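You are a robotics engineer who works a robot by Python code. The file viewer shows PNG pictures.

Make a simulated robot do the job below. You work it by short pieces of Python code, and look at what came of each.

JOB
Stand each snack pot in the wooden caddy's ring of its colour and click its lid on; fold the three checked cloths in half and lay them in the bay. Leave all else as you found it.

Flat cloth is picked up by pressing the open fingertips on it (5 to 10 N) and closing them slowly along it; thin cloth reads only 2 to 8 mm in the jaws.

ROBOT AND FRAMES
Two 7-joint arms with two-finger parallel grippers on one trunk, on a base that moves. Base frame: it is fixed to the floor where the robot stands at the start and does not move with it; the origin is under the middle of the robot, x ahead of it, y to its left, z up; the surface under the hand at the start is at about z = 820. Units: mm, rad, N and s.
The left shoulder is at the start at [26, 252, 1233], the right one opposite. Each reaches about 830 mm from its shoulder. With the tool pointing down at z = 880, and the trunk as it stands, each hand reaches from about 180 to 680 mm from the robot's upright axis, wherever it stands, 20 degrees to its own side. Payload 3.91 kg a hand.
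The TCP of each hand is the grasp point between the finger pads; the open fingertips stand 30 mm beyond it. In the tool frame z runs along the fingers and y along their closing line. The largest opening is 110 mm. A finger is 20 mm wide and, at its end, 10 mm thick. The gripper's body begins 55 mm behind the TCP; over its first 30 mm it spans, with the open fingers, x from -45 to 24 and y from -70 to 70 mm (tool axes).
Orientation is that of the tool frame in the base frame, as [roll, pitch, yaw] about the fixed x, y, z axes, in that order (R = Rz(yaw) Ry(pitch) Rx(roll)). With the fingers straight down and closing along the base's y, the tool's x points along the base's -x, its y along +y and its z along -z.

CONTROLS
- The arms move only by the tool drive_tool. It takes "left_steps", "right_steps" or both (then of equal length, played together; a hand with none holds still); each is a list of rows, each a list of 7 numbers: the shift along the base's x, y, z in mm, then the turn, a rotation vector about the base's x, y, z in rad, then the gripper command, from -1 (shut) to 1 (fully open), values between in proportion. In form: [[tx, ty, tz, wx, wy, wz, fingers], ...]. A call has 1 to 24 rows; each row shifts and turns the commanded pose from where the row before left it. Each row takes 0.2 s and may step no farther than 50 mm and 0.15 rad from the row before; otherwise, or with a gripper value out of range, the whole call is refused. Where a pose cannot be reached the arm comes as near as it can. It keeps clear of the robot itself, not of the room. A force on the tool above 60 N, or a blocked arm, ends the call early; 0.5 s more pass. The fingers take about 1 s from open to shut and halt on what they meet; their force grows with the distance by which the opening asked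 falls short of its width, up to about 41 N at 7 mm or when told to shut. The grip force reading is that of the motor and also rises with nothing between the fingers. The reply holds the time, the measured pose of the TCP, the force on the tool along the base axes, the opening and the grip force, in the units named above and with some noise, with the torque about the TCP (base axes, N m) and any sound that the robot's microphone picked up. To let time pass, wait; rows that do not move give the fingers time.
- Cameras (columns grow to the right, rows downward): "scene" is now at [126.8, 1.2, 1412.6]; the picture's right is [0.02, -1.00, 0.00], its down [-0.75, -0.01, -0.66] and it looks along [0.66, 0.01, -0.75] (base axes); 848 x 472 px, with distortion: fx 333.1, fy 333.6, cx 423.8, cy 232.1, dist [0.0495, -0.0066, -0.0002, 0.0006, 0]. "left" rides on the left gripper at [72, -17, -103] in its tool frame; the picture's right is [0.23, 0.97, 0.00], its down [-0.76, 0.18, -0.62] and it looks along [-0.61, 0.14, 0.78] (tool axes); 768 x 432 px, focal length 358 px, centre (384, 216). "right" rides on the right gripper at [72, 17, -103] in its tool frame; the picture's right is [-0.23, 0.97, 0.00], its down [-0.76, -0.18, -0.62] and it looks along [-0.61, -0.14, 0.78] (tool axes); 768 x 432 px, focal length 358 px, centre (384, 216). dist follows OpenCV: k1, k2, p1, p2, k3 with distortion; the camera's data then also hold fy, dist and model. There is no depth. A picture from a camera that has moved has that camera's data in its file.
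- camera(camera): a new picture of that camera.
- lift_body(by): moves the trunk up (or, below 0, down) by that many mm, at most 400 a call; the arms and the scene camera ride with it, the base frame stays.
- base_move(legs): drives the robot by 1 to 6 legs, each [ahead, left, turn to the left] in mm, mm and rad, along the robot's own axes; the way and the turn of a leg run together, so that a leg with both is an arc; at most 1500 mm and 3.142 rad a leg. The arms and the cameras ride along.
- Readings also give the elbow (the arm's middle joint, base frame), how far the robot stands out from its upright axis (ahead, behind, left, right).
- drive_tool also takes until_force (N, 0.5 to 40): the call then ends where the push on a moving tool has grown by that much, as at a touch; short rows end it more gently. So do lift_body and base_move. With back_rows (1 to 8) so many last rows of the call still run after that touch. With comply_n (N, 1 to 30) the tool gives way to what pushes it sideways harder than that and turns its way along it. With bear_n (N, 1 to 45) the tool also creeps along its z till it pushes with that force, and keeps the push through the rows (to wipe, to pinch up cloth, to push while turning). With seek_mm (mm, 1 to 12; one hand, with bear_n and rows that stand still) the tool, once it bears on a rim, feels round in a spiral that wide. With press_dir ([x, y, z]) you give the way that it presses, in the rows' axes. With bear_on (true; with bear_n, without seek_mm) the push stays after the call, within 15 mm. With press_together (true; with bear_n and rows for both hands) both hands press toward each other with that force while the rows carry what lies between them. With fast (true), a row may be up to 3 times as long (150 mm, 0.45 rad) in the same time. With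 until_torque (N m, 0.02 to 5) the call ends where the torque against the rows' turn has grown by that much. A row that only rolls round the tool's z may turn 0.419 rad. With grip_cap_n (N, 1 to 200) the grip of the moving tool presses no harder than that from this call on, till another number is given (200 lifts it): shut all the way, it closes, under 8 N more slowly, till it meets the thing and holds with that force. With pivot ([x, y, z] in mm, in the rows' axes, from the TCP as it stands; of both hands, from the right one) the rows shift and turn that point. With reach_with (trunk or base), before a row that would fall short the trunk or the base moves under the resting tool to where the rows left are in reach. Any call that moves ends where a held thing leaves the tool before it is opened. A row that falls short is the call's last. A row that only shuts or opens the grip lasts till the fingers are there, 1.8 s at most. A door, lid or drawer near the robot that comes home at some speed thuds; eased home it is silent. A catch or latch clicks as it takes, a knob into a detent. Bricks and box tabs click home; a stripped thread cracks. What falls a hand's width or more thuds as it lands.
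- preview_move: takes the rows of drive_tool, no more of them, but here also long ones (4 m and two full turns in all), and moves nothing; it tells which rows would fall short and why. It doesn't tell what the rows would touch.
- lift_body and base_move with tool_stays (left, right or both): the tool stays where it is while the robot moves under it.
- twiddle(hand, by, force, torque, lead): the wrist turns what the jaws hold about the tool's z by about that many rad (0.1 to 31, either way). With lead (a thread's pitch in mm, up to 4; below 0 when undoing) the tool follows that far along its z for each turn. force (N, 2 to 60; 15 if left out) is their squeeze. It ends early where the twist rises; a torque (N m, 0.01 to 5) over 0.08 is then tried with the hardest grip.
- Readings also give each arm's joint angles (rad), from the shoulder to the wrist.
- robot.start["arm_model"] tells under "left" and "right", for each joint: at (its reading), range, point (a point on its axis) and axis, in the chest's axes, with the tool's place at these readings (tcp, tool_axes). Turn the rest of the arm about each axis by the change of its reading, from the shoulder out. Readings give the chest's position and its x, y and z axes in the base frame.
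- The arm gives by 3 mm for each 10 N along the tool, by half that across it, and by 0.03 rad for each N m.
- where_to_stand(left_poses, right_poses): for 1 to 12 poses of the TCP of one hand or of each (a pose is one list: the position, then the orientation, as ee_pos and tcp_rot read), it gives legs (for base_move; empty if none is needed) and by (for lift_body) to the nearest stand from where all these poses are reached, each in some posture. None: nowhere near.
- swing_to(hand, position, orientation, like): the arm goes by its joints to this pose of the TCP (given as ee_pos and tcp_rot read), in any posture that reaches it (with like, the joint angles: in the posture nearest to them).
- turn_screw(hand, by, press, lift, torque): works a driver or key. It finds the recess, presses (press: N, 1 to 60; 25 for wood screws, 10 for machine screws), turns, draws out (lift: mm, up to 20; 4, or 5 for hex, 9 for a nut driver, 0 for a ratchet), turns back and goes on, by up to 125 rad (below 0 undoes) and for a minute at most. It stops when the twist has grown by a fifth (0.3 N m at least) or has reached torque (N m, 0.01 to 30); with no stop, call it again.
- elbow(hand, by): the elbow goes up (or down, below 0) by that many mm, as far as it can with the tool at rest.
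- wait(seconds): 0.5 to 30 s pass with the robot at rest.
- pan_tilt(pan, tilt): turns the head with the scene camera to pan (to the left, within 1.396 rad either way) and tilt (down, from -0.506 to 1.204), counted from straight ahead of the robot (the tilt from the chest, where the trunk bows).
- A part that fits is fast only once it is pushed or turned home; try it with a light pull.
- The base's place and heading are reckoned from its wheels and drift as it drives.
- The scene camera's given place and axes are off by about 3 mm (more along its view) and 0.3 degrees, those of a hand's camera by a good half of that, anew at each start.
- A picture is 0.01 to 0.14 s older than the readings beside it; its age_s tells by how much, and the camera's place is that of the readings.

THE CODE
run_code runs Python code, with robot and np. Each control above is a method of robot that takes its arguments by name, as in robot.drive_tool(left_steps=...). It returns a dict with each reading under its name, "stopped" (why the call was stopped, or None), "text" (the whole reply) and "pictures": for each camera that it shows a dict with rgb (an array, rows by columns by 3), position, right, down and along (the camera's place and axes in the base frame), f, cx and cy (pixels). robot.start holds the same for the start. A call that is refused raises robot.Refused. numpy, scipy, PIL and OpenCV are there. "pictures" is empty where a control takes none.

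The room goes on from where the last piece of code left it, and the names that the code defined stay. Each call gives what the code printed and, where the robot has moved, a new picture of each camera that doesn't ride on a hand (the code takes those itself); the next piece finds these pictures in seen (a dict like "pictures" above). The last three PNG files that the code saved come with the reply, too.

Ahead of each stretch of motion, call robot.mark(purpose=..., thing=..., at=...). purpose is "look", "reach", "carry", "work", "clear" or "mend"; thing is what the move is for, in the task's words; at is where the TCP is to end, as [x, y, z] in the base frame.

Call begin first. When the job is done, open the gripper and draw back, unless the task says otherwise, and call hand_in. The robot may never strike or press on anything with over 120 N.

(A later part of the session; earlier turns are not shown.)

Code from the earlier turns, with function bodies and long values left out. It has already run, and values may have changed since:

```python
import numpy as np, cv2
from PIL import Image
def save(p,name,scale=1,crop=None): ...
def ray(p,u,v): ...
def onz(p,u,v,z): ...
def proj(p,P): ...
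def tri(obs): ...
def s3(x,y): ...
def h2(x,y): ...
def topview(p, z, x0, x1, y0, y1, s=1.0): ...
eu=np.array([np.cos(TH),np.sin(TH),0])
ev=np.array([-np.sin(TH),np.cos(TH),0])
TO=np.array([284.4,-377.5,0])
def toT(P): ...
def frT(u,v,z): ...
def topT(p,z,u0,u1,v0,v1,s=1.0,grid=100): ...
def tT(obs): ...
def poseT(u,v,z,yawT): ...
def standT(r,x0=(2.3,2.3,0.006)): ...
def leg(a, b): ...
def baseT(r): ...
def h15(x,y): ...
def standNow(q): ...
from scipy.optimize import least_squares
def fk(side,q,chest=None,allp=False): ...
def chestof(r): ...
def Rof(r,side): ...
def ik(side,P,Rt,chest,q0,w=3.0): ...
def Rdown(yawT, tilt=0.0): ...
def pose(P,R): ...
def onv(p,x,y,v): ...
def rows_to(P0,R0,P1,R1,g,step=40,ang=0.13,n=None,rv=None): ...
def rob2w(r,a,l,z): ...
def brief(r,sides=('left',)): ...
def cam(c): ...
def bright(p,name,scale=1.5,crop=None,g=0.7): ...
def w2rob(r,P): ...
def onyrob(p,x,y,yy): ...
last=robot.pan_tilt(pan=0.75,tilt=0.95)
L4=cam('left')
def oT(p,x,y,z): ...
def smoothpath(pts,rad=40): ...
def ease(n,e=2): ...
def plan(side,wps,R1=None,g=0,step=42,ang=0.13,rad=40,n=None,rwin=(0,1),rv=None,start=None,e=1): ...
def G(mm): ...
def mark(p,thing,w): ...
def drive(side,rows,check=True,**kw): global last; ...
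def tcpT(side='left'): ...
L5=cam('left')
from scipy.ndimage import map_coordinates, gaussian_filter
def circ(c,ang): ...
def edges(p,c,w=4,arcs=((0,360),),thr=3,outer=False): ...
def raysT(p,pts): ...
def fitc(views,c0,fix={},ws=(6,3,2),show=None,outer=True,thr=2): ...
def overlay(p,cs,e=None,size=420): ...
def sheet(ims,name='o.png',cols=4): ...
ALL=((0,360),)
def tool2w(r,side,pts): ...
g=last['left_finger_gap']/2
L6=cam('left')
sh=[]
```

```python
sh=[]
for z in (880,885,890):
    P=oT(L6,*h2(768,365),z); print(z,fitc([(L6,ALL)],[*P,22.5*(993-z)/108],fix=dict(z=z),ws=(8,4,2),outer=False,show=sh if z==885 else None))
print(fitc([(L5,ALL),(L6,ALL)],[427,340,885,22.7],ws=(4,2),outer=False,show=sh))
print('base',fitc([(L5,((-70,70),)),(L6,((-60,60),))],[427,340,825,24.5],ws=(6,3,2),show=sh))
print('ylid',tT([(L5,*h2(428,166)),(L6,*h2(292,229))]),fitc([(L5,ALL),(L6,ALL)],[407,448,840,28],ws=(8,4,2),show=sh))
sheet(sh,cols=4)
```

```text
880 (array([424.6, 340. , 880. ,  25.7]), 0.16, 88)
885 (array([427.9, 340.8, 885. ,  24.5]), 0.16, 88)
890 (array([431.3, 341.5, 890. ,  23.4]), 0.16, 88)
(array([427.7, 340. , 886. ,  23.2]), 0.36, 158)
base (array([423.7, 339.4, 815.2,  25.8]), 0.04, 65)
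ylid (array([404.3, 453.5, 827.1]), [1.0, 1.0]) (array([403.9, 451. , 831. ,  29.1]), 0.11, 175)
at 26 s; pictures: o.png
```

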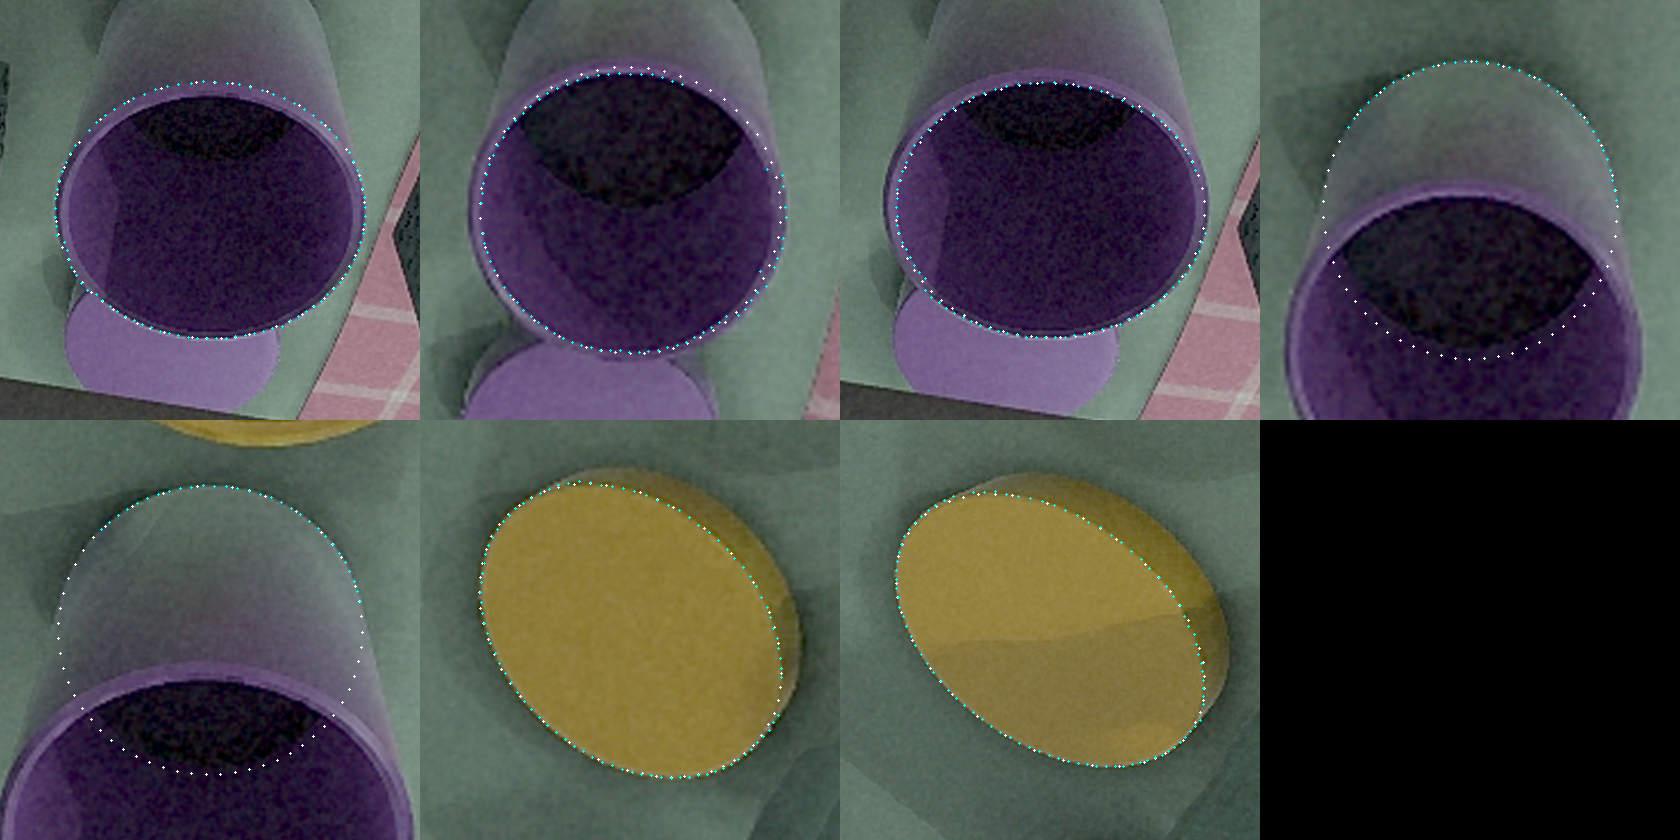

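```python
def dT(du,dv,dz,g,rv=(0,0,0)): return [*map(float,du*eu+dv*ev+np.array([0,0,dz])),*map(float,rv),float(g)]
mark('reach','purple snack pot',(425.5,340,887))
drive('left',[dT(-2.8,-0.3,-2.5,G(62)),dT(0,0,0,-1),dT(0,0,0,-1)],check=False,grip_cap_n=12)
L7=cam('left');bright(L7,'l.png',2)
```

```text
t 28.6 stopped: None
left T [425.4 340.6 887.3] yawT 180.3 zaxis [-0.003, 0.004, -1.0] F [-0.2, -0.3, 0.1] gap 49.6 grip 11.3 q [2.258, 2.112, -2.307, 2.063, -1.944, 1.375, -0.316] elbow [ 151.6  218.  1147.9]
>> left joints allow a turn about the tool's z of: [2.793, -3.665]
at 29 s; pictures: scene, l.png
```

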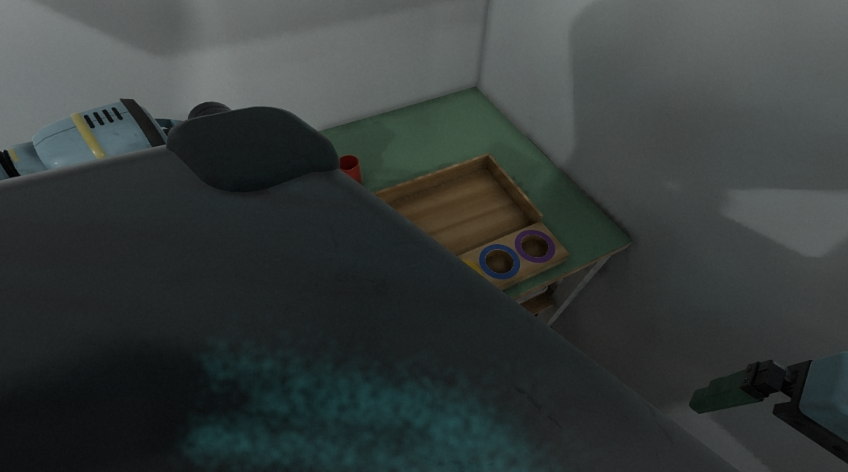

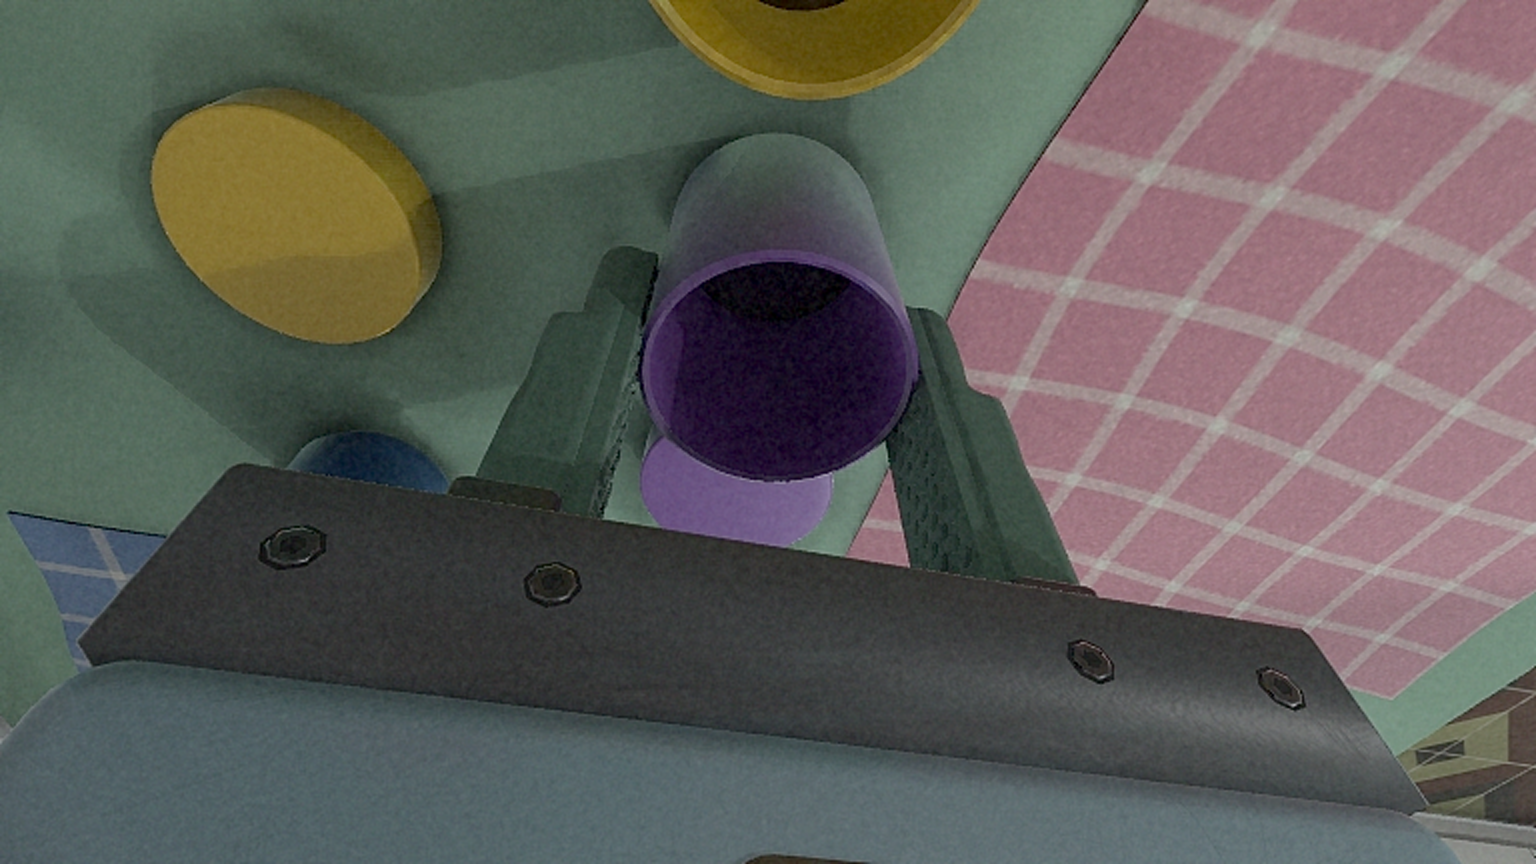

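```python
mark('carry','purple snack pot',(877,68,965))
drive('left',plan('left',[(425.5,340,985),(877,68,985),(877,68,965)],Rdown(180),-1,step=45,rad=30))
L8=cam('left');bright(L8,'l.png',2)
```

```text
t 32.1 stopped: None
left T [876.9  67.5 965.2] yawT 180.1 zaxis [-0.0, 0.004, -1.0] F [-0.2, -0.4, 0.1] gap 49.6 grip 11.4 q [1.934, 0.436, -1.97, 1.529, -1.449, 1.229, 0.658] elbow [ 628.7  220.7 1255.1]
>> left joints allow a turn about the tool's z of: [3.665, -2.443]
at 32 s; pictures: scene, l.png
```

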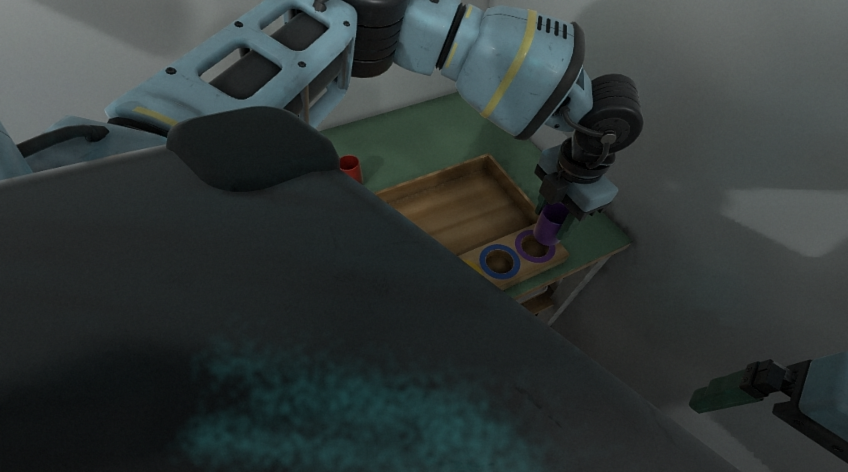

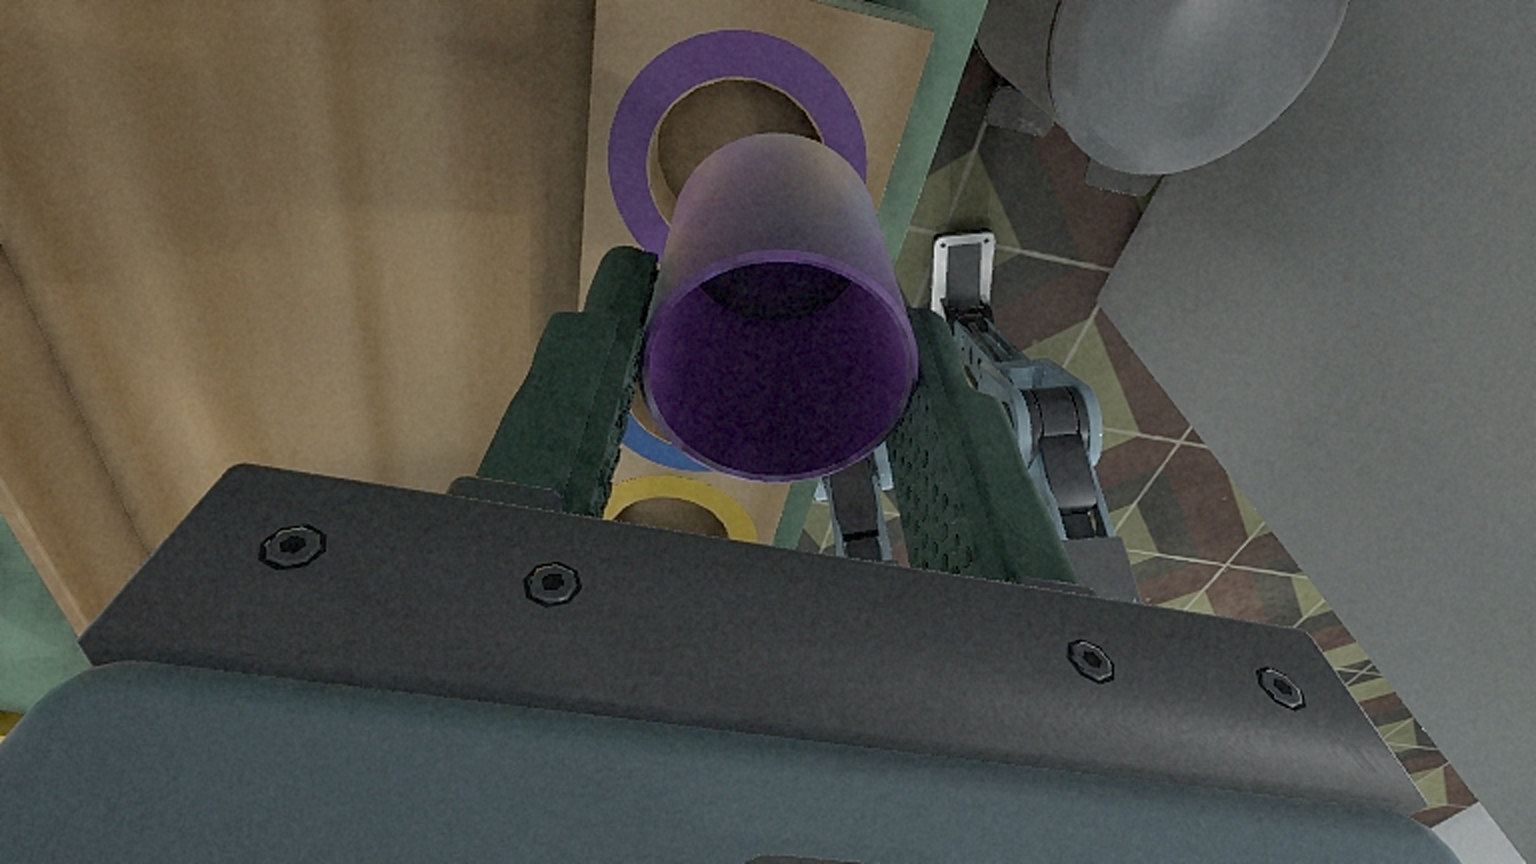

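```python
sh=[]
for z in (840,847,854):
    P=oT(L8,*h2(736,157),z)
    print(z,'outer',fitc([(L8,((-120,90),))],[*P,40*(1068-z)/221],fix=dict(z=z),ws=(10,5,2),show=sh if z==847 else None))
    print(z,'yel',fitc([(L8,((-50,50),))],[P[0]-166*(1068-z)/221,P[1],z,40*(1068-z)/221],fix=dict(z=z),ws=(10,5,2),show=sh if z==847 else None))
t=tcpT()
print('pot base',fitc([(L8,((-60,60),))],[t[0],t[1],t[2]-71,25.2],fix=dict(r=25.2),ws=(6,3,2),show=sh),t)
print('pot rim',fitc([(L8,ALL)],[t[0],t[1],t[2]-6,25.2],fix=dict(r=25.2),ws=(3,2,1.5),show=sh),t)
print('pot rim L7',fitc([(L7,ALL)],[425.4,340.6,881,25.2],fix=dict(r=25.2),ws=(3,2,1.5)))
print('pot base L7',fitc([(L7,((-60,60),))],[425.4,340.6,816,25.2],fix=dict(r=25.2),ws=(5,2,1.5)))
print('red L4',[fitc([(L4,((100,260),))],[*oT(L4,*h2(1280,8),z),40],fix=dict(z=z),ws=(10,5,2)) for z in (840,847,854)])
sheet(sh)
```

```text
840 outer (array([870.9,  76.9, 840. ,  40.6]), 0.03, 44)
840 yel (array([687.6,  85.7, 840. ,  56.7]), 0.26, 16)
847 outer (array([873.3,  77.1, 847. ,  39.4]), 0.03, 44)
847 yel (array([695.6,  85.6, 847. ,  55. ]), 0.26, 16)
854 outer (array([875.6,  77.3, 854. ,  38.1]), 0.03, 44)
854 yel (array([703.7,  85.6, 854. ,  53.2]), 0.27, 16)
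pot base (array([877.7,  66.7, 898.8,  25.2]), 0.04, 30) [876.9  67.5 965.2]
pot rim (array([877. ,  66.3, 959.4,  25.2]), 0.29, 63) [876.9  67.5 965.2]
pot rim L7 (array([425.4, 339.4, 881.7,  25.2]), 0.2, 70)
pot base L7 (array([425.8, 339.8, 820.7,  25.2]), 0.04, 30)
red L4 [(array([625.5,  61.9, 840. ,  40.2]), 0.03, 40), (array([626.2,  66.3, 847. ,  39.4]), 0.03, 40), (array([626.8,  70.7, 854. ,  38.6]), 0.03, 40)]
at 32 s; pictures: o.png
```

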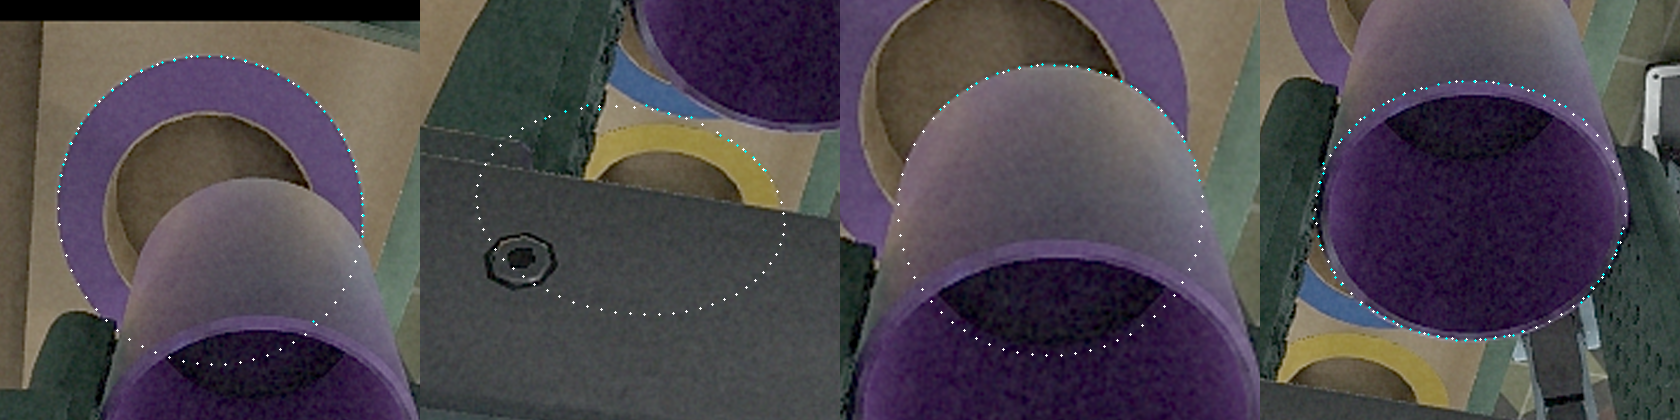

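```python
mark('carry','purple snack pot',(872.5,77.9,926))
drive('left',plan('left',[(872.5,77.9,926)],Rdown(180),-1,step=20),check=False)
L9=cam('left');bright(L9,'l.png',2)
sh=[]
print(fitc([(L8,((-120,90),)),(L9,((-70,70),))],[873.3,77.1,847,39.4],ws=(8,4,2),show=sh))
for z in (844,847,850): print(fitc([(L9,((-70,70),))],[873.3,77.1,z,39.4],fix=dict(z=z),ws=(8,4,2)))
print('hole',fitc([(L8,((-40,40),))],[873.3,77.1,847,27],fix=dict(z=847,u=873.3,v=77.1),ws=(4,2),outer=False,show=sh))
t=tcpT()
print('pot base',fitc([(L9,((-60,60),))],[t[0]+.8,t[1]-.8,t[2]-66.5,25.2],fix=dict(r=25.2),ws=(4,2),show=sh),t)
sheet(sh)
```

```text
t 33.2 stopped: None
left T [872.5  78.8 925.7] yawT 180.1 zaxis [-0.002, -0.006, -1.0] F [-0.1, -0.2, 0.3] gap 49.6 grip 11.6 q [1.864, 0.449, -1.993, 1.503, -1.492, 1.171, 0.635] elbow [ 627.1  224.  1233.1]
>> left joints allow a turn about the tool's z of: [3.491, -2.443]
(array([877.3,  77.4, 857.4,  37.3]), 0.17, 80)
(array([872.4,  76. , 844. ,  40.1]), 0.05, 35)
(array([873.6,  76.3, 847. ,  39.5]), 0.05, 35)
(array([874.8,  76.6, 850. ,  38.8]), 0.05, 35)
hole (array([873.3,  77.1, 847. ,  26.8]), 0.07, 20)
pot base (array([873.3,  77.6, 861. ,  25.2]), 0.02, 30) [872.5  78.8 925.7]
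at 33 s; pictures: scene, l.png, o.png
```

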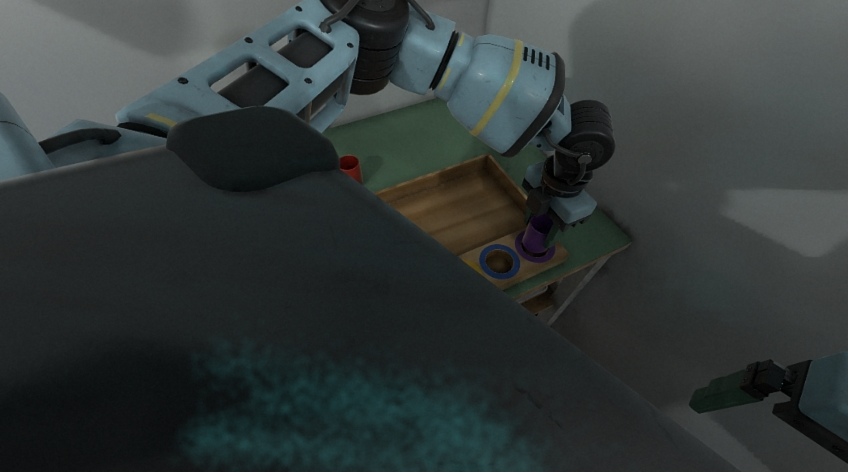

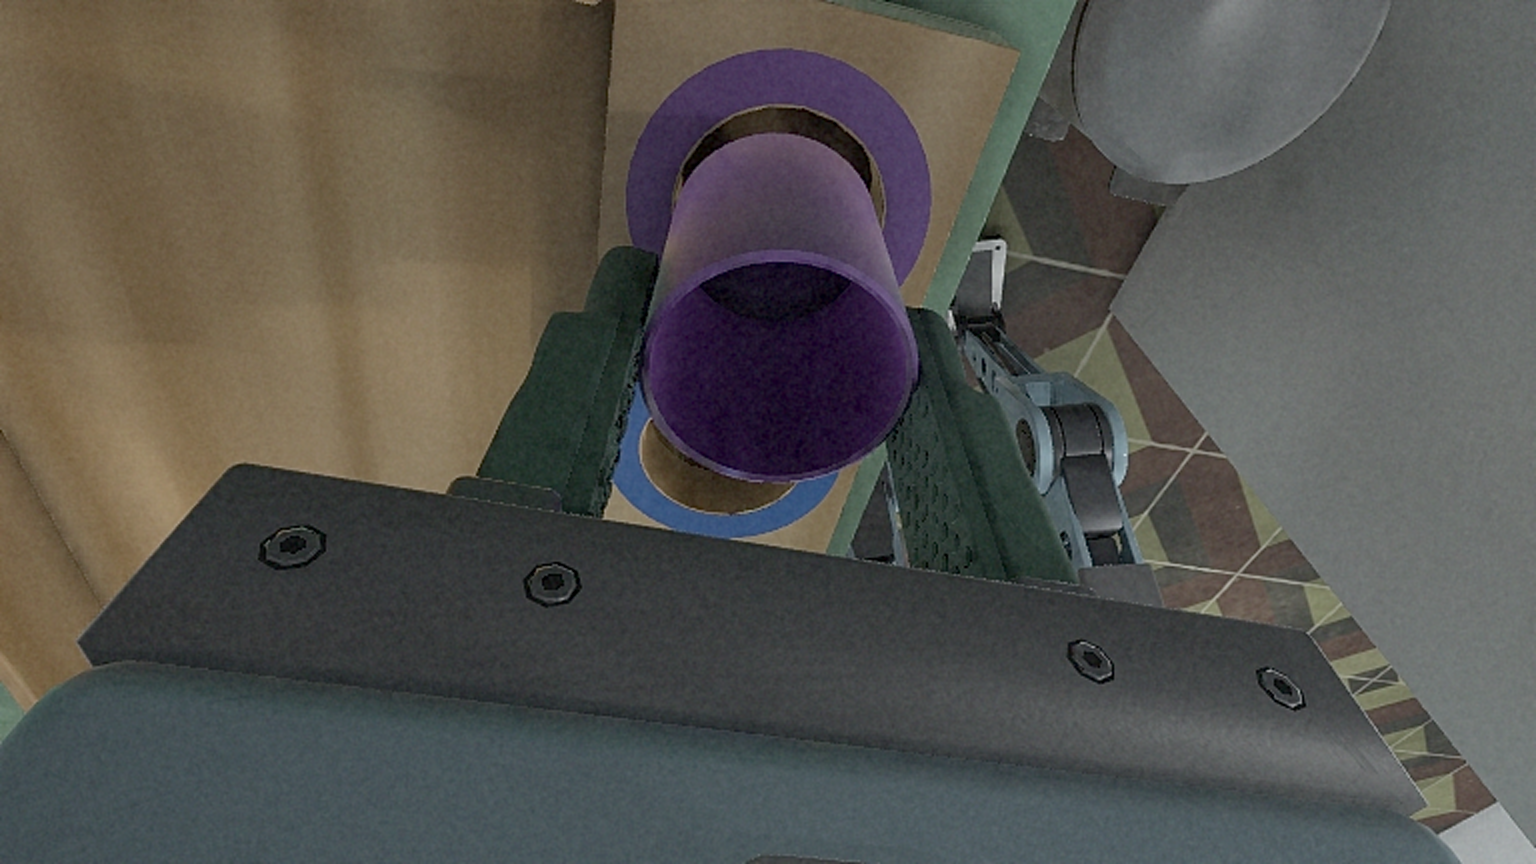

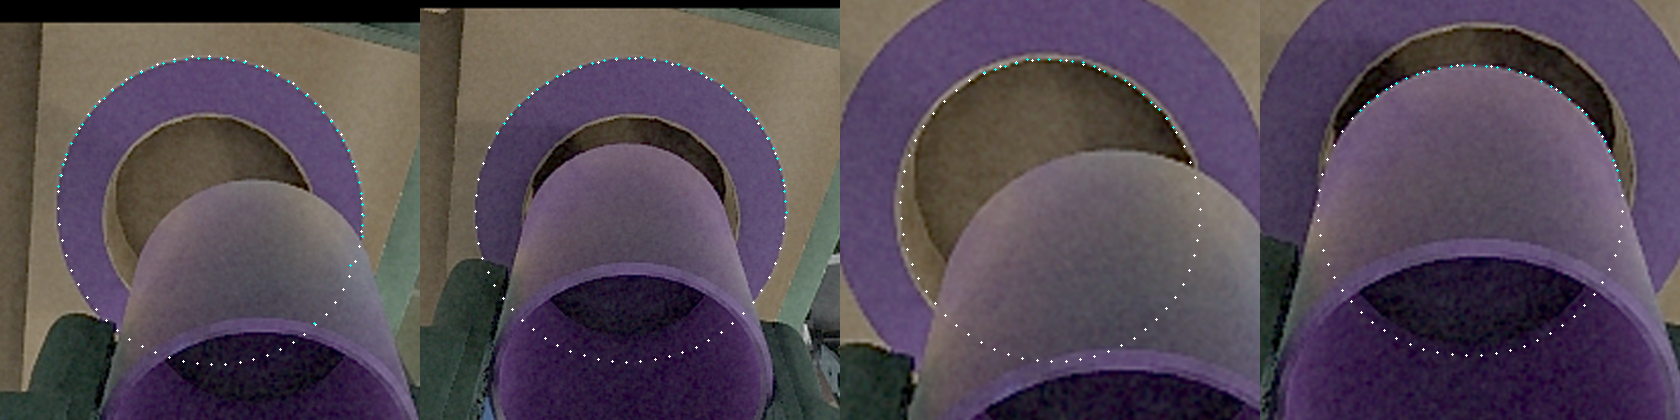

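```python
mark('carry','purple snack pot',(873.3,77.8,890))
drive('left',[dT(.8,-1.0,-5,-1)]+[dT(0,0,-5,-1)]*8,check=False,until_force=4)
L10=cam('left');bright(L10,'l.png',1.5)
```

```text
t 35.2 stopped: stopped in row 8 (left hand): the force on the tool changed by as much as was asked; the commanded pose now lies on the row's line, as far along as the tool got
left T [874.   77.4 897.3] yawT 180.0 zaxis [-0.002, -0.004, -1.0] F [-0.1, 0.2, 0.0] gap 49.6 grip 11.2 q [1.81, 0.426, -2.004, 1.459, -1.524, 1.134, 0.63] elbow [ 631.8  218.4 1216. ]
>> left joints allow a turn about the tool's z of: [3.491, -2.443]
>> stopped in row 8 (left hand): the force on the tool changed by as much as was asked; the commanded pose now lies on the row's line, as far along as the tool got
at 35 s; pictures: scene, l.png
```

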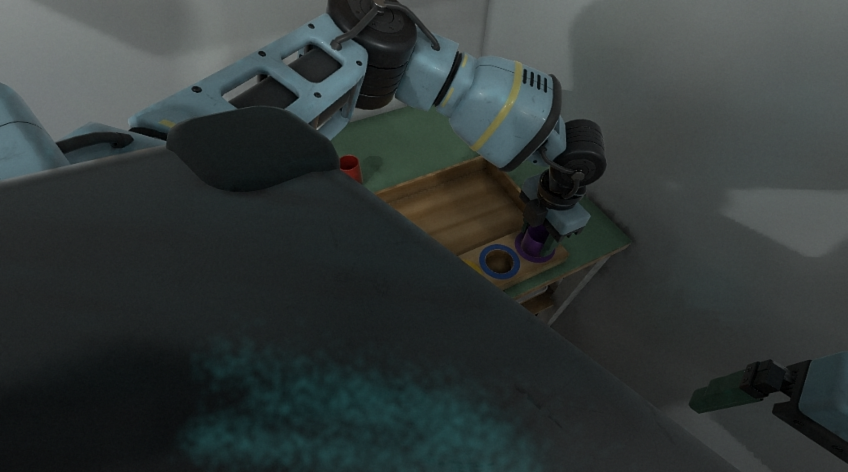

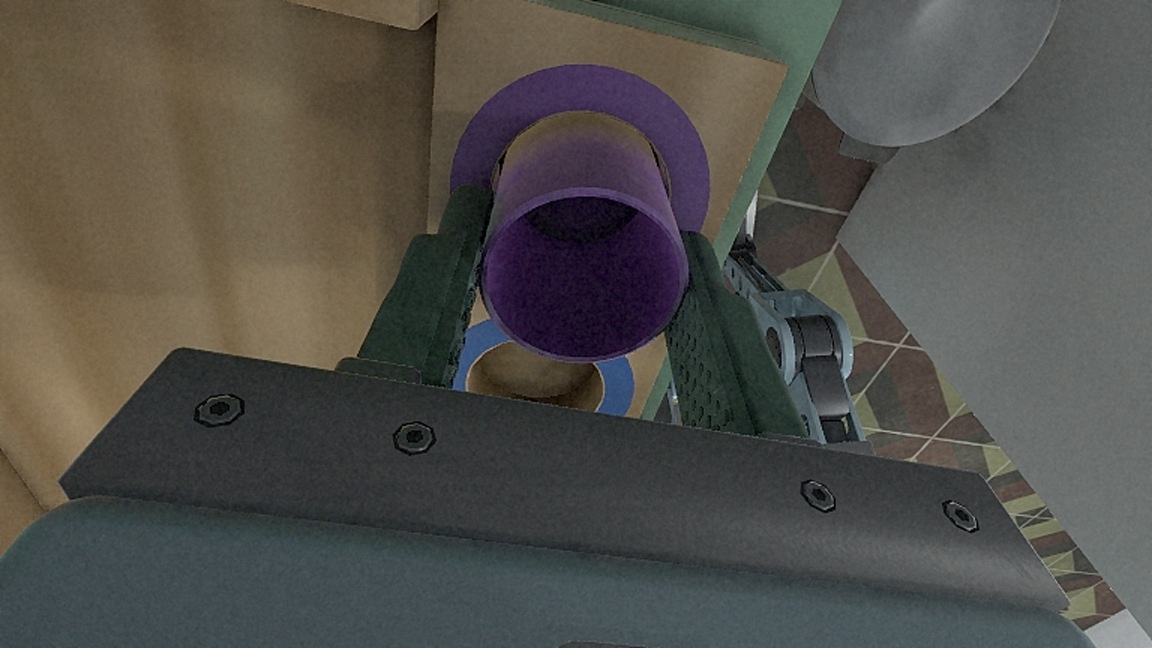

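```python
ZT=820.
sh=[]
P=oT(L7,*h2(365,432),ZT); 
print('blue base',fitc([(L7,((-45,45),))],[P[0]-25,P[1]+8,ZT,25.2],fix=dict(z=ZT,r=25.2),ws=(12,6,2),show=sh))
P=oT(L5,*h2(770,62),881.5)
print('yellow rim',fitc([(L5,((120,240),))],[P[0]+25,P[1],881.5,25.2],fix=dict(z=881.5,r=25.2),ws=(6,3,1.5),show=sh),fitc([(L7,((130,230),))],[P[0]+25,P[1],881.5,25.2],fix=dict(z=881.5,r=25.2),ws=(12,4,1.5),show=sh))
P=oT(L4,*h2(425,88),881.5)
print('red rim',fitc([(L4,((100,260),))],[P[0]+25,P[1],881.5,25.2],fix=dict(z=881.5,r=25.2),ws=(8,3,1.5),show=sh))
print('blue ring',fitc([(L9,((130,230),))],[874-84,76,849,39.2],fix=dict(z=849,r=39.2),ws=(10,4,2),show=sh))
sheet(sh,cols=3)
mark('clear','purple snack pot',(874,77.4,955))
drive('left',[dT(0,0,0,G(68)),dT(0,0,2,G(68))]+[dT(0,0,18,G(72)),dT(0,0,24,G(76)),dT(0,0,14,G(76))],check=False)
L11=cam('left');bright(L11,'l.png',1.5)
```

```text
blue base (array([310.7, 444.1, 820. ,  25.2]), 0.23, 22)
yellow rim (array([497.1, 351.4, 881.5,  25.2]), 0.05, 26) (array([497.4, 351.8, 881.5,  25.2]), 0.04, 23)
red rim (array([601. , 415. , 881.5,  25.2]), 0.17, 30)
blue ring (array([791. ,  75.3, 849. ,  39.2]), 0.08, 24)
t 36.9 stopped: None
left T [873.4  78.  955.6] yawT 180.0 zaxis [-0.003, -0.006, -1.0] F [-0.5, -0.1, -0.1] gap 76.2 grip 0.1 q [1.904, 0.464, -1.957, 1.527, -1.47, 1.227, 0.635] elbow [ 622.3  227.7 1245.9]
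>> left joints allow a turn about the tool's z of: [3.491, -2.443]
at 37 s; pictures: scene, o.png, l.png
```

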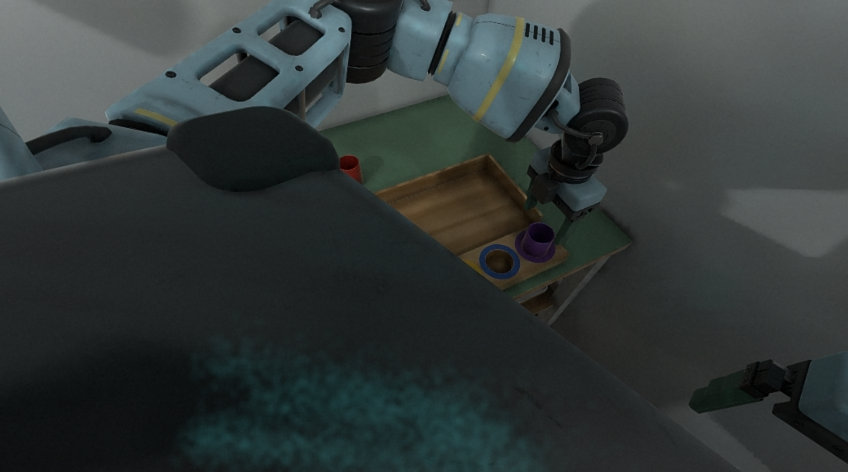

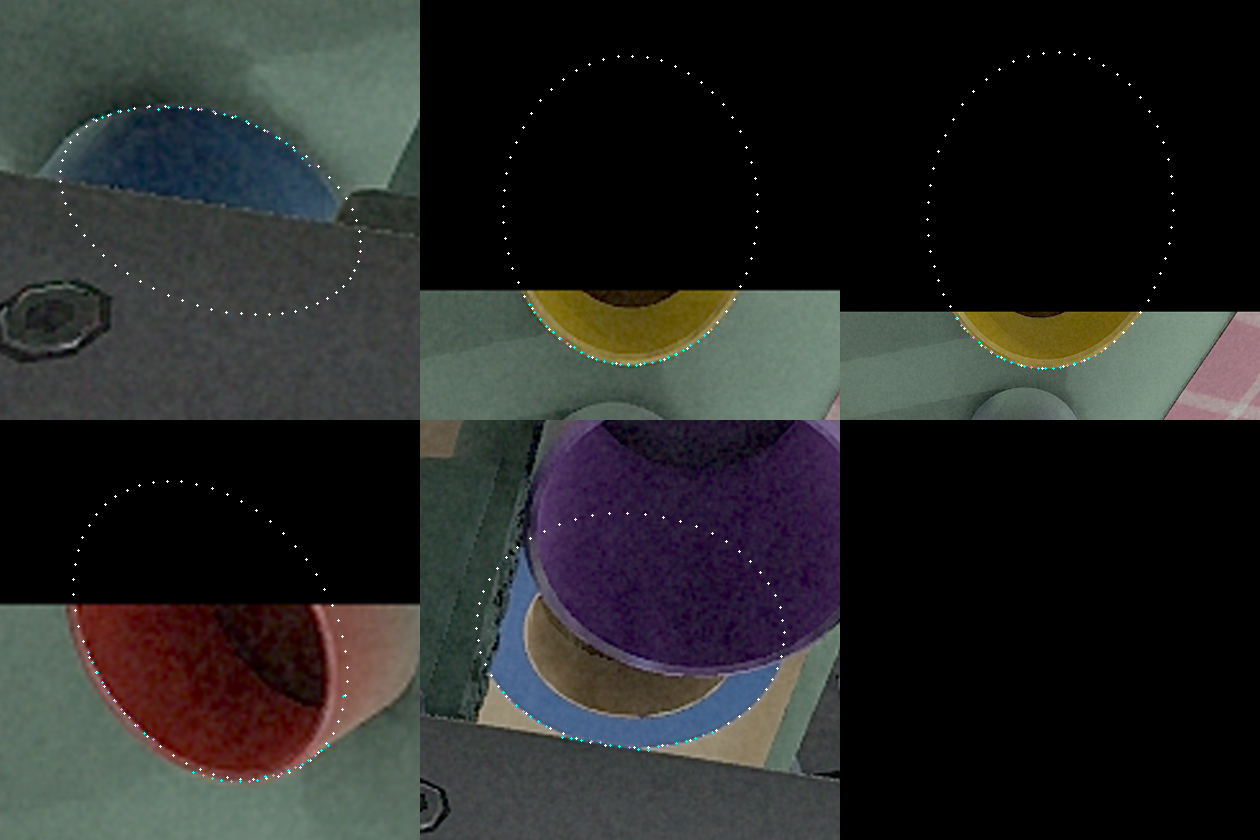

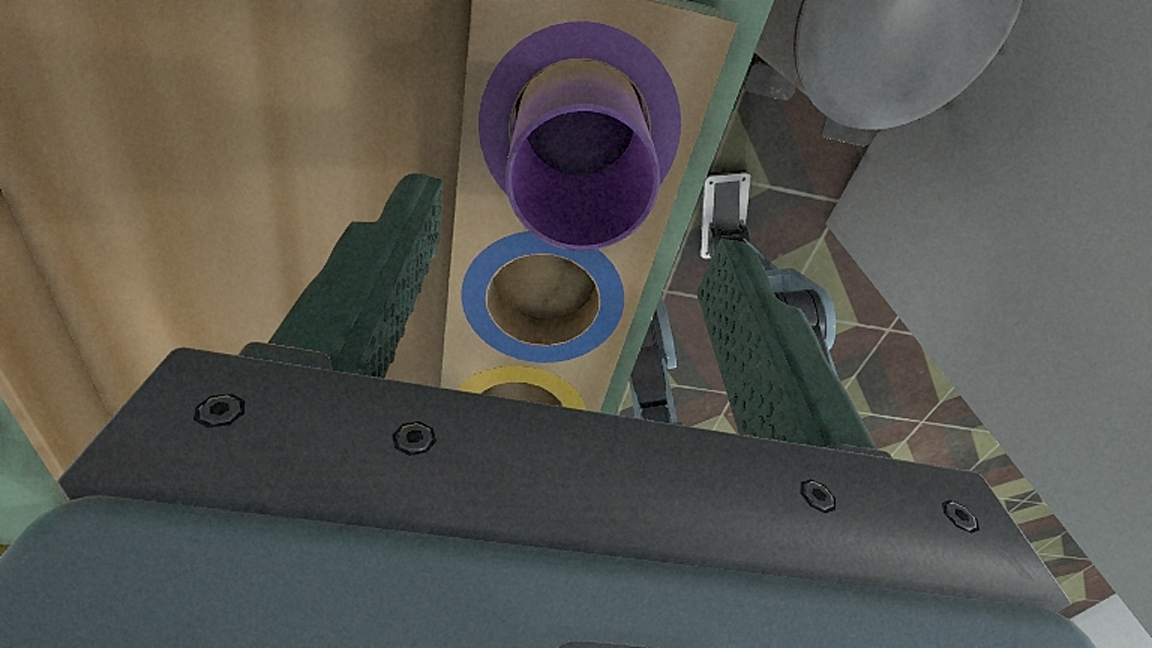

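```python
ZR=849.;RR=39.2;RP=25.2;ZP=881.5
print('blue ring',fitc([(L11,((20,340),))],[791,75.3,ZR,RR],fix=dict(r=RR),ws=(5,2)),fitc([(L11,((20,340),))],[791,75.3,ZR,RR],fix=dict(z=ZR),ws=(5,2)))
print('purple ring',fitc([(L11,((-120,120),))],[874,76.5,ZR,RR],fix=dict(r=RR),ws=(5,2)))
def rimfit(p,guess,z=ZP,show=None):
    # inner edge first (strong), then outer
    best=None
    for du in (-6,-3,0,3,6):
        for dv in (-6,-3,0,3,6):
            c,e,n=fitc([(p,ALL)],[guess[0]+du,guess[1]+dv,z,23.2],fix=dict(z=z,r=23.2),ws=(2.5,1.5,1.2),outer=False,thr=2.5) if len(edges(p,[guess[0]+du,guess[1]+dv,z,23.2],2.5,ALL,2.5))>15 else (None,9,0)
            if c is not None:
                sc=n/(0.15+e)
                if best is None or sc>best[0]: best=(sc,c)
    return fitc([(p,ALL)],best[1],fix=dict(z=z),ws=(1.5,1.2),outer=False,show=show)
mark('reach','blue snack pot',(311,445,945))
drive('left',plan('left',[(800,115,965),(360,415,965),(311,445,945)],Rdown(180),G(76),step=47,rad=60))
L12=cam('left');bright(L12,'l.png',1.5)
sh=[]
print(rimfit(L12,(311,445),show=sh)); sheet(sh)
```

```text
blue ring (array([791.3,  75.4, 849. ,  39.2]), 0.1, 80) (array([791.2,  75.4, 849. ,  39.2]), 0.1, 80)
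purple ring (array([873.9,  76.7, 848.4,  39.2]), 0.04, 60)
t 40.7 stopped: None
left T [309.7 444.5 945. ] yawT 179.7 zaxis [0.007, -0.002, -1.0] F [-0.3, -0.1, 0.0] gap 76.2 grip 0.0 q [2.107, 2.189, -1.936, 1.702, -1.745, 1.463, -0.846] elbow [ 127.3  198.6 1172.9]
>> left joints allow a turn about the tool's z of: [2.094, -4.014]
(array([311.4, 443.7, 881.5,  23. ]), 0.05, 87)
at 41 s; pictures: scene, l.png, o.png
```

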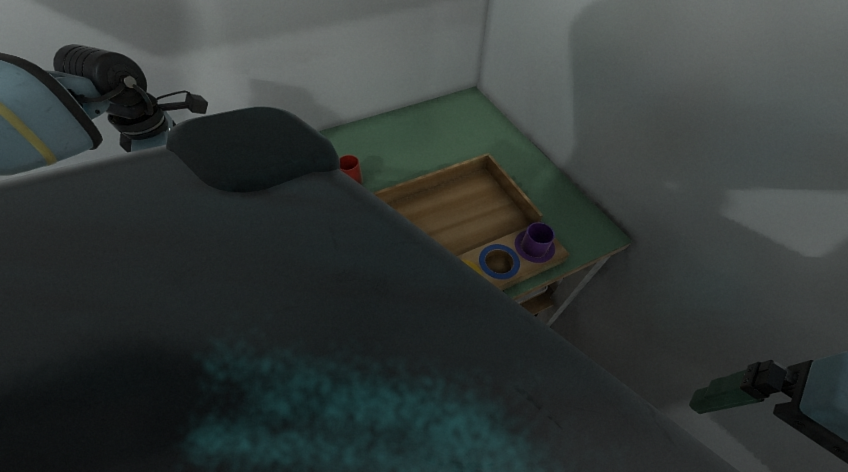

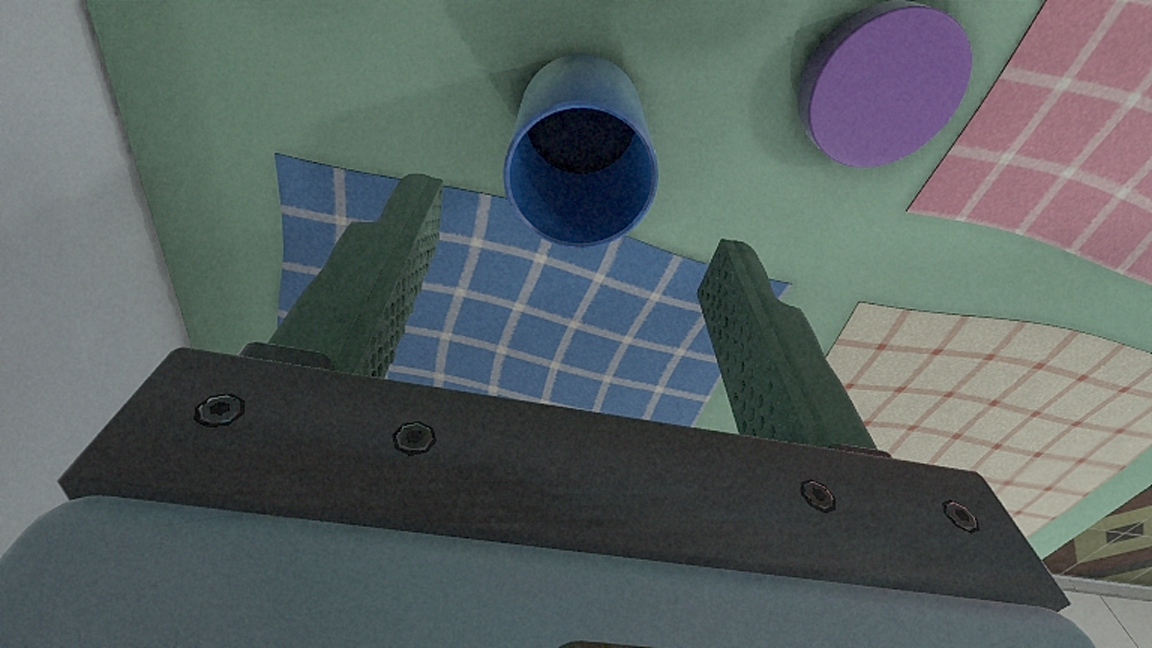

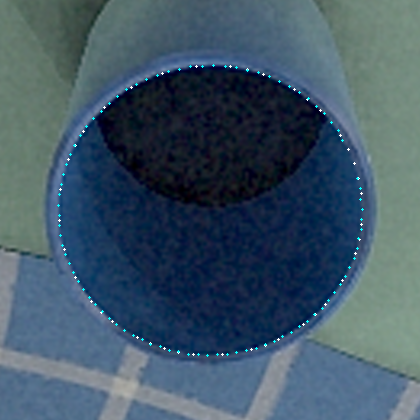

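```python
def grab_pot(name,c):
    mark('reach',name,(c[0],c[1]+1.1,887))
    rows=plan('left',[(c[0],c[1]+1.1,925),(c[0],c[1]+1.1,887)],Rdown(180),G(70),step=24,rad=10)
    drive('left',rows+[dT(0,0,0,G(62)),dT(0,0,0,-1)],grip_cap_n=12)
    assert 48<last['left_finger_gap']<52 and last['left_grasp_force']>8
def to_ring(name,ring,zc=980):
    t=tcpT(); w=(ring[0]-.7,ring[1]+1.0)
    mark('carry',name,(*w,929))
    drive('left',plan('left',[(t[0],t[1],zc),(*w,zc),(*w,929)],Rdown(180),-1,step=45,rad=30,e=2))
    p=cam('left'); sh=[]; t=tcpT()
    a=fitc([(p,((-70,70),))],[*ring[:2],ZR,RR],fix=dict(r=RR),ws=(10,4,2),show=sh)
    b=fitc([(p,((-60,60),))],[t[0]+.8,t[1]-1,t[2]-66,RP],fix=dict(z=t[2]-66),ws=(5,2),show=sh)
    print('ring',a,'pot',b); sheet(sh); bright(p,'l.png',1.5)
    return a[0],b[0]
grab_pot('blue snack pot',(311.4,443.7))
a,b=to_ring('blue snack pot',(791.3,75.4))
```

```text
t 43.8 stopped: None
left T [312.1 445.5 886.8] yawT 180.2 zaxis [-0.007, 0.006, -1.0] F [-0.1, -0.5, 0.5] gap 48.8 grip 9.7 q [2.149, 2.15, -2.135, 1.635, -1.782, 1.304, -0.824] elbow [ 136.5  207.7 1163.8]
>> left joints allow a turn about the tool's z of: [2.094, -4.189]
t 48.1 stopped: None
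left T [791.3  75.9 928.9] yawT 179.9 zaxis [0.003, -0.004, -1.0] F [-0.2, -0.3, 0.0] gap 48.8 grip 9.8 q [1.892, 0.637, -2.016, 1.866, -1.632, 1.166, 0.833] elbow [ 578.5  265.2 1240. ]
>> left joints allow a turn about the tool's z of: [3.84, -2.094]
ring (array([791.9,  74.9, 847.4,  39.2]), 0.03, 35) pot (array([791. ,  74. , 862.9,  25.4]), 0.04, 29)
at 48 s; pictures: scene, o.png, l.png
```

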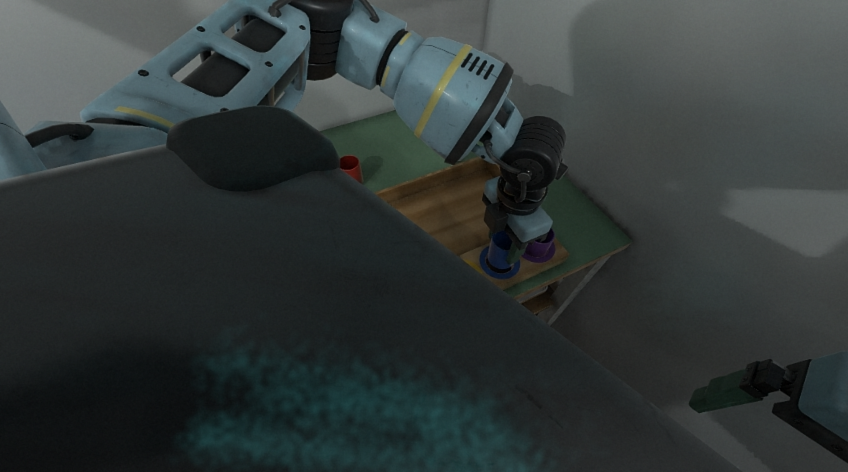

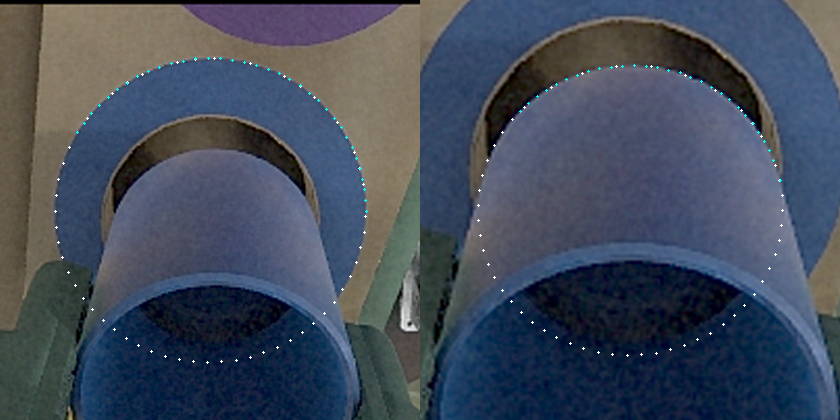

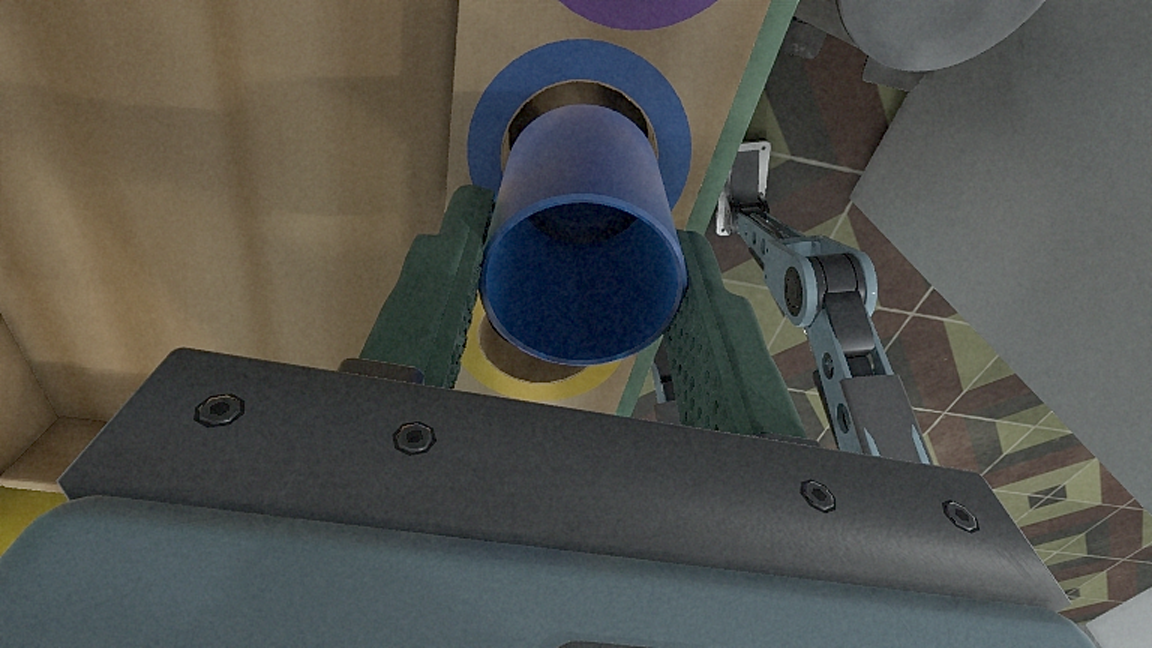

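```python
def insert(name,a,b):
    t=tcpT(); d=a[:2]-b[:2]; assert np.abs(d).max()<4
    mark('carry',name,(t[0]+d[0],t[1]+d[1],896))
    drive('left',[dT(d[0],d[1],-5,-1)]+[dT(0,0,-5,-1)]*8,check=False,until_force=4)
    assert 890<tcpT()[2]<901
def release(name,gap=68,z=950):
    t=tcpT(); mark('clear',name,(t[0],t[1],z)); h=z-t[2]-2
    drive('left',[dT(0,0,0,G(gap)),dT(0,0,2,G(gap))]+[dT(0,0,h*k,G(76)) for k in (.33,.42,.25)],check=False)
insert('blue snack pot',a,b)
release('blue snack pot')
L13=cam('left');bright(L13,'l0.png',1.2)
ry=fitc([(L13,((20,340),))],[709,73.5,ZR,RR],fix=dict(r=RR),ws=(6,2)); print('yellow ring',ry)
print('blue pot placed',rimfit(L13,(791.5,75),z=890.5))
mark('reach','yellow snack pot',(497.3,352.5,945))
drive('left',plan('left',[(730,130,960),(540,315,960),(497.3,352.5,945)],Rdown(180),G(76),step=47,rad=60))
L14=cam('left');bright(L14,'l.png',1.2)
sh=[];cy=rimfit(L14,(497.3,351.5),show=sh); print(cy); sheet(sh)
```

```text
t 50.2 stopped: stopped in row 8 (left hand): the force on the tool changed by as much as was asked; the commanded pose now lies on the row's line, as far along as the tool got
left T [792.   77.4 896.7] yawT 179.9 zaxis [0.003, -0.002, -1.0] F [0.1, -0.2, 0.1] gap 48.8 grip 10.3 q [1.827, 0.62, -2.032, 1.822, -1.686, 1.124, 0.831] elbow [ 583.3  261.6 1220.8]
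>> left joints allow a turn about the tool's z of: [3.84, -2.094]
>> stopped in row 8 (left hand): the force on the tool changed by as much as was asked; the commanded pose now lies on the row's line, as far along as the tool got
t 51.9 stopped: None
left T [791.6  77.7 950.4] yawT 179.9 zaxis [0.003, -0.002, -1.0] F [-0.1, -0.2, 0.0] gap 75.8 grip 0.0 q [1.915, 0.658, -1.976, 1.883, -1.604, 1.215, 0.82] elbow [ 573.   268.4 1247.1]
>> left joints allow a turn about the tool's z of: [3.84, -2.094]
yellow ring (array([709.4,  74.1, 848.7,  39.2]), 0.14, 80)
blue pot placed (array([788.2,  77.5, 890.5,  23.3]), 0.21, 56)
t 54.4 stopped: None
left T [497.1 352.  944.7] yawT 180.0 zaxis [0.004, -0.002, -1.0] F [0.0, -0.2, 0.0] gap 75.8 grip 0.1 q [2.07, 1.843, -2.072, 2.037, -1.749, 1.365, -0.164] elbow [ 205.   273.8 1201.2]
>> left joints allow a turn about the tool's z of: [2.793, -3.142]
(array([494.3, 351.6, 881.5,  23.4]), 0.21, 47)
at 54 s; pictures: scene, l0.png, l.png, o.png
```

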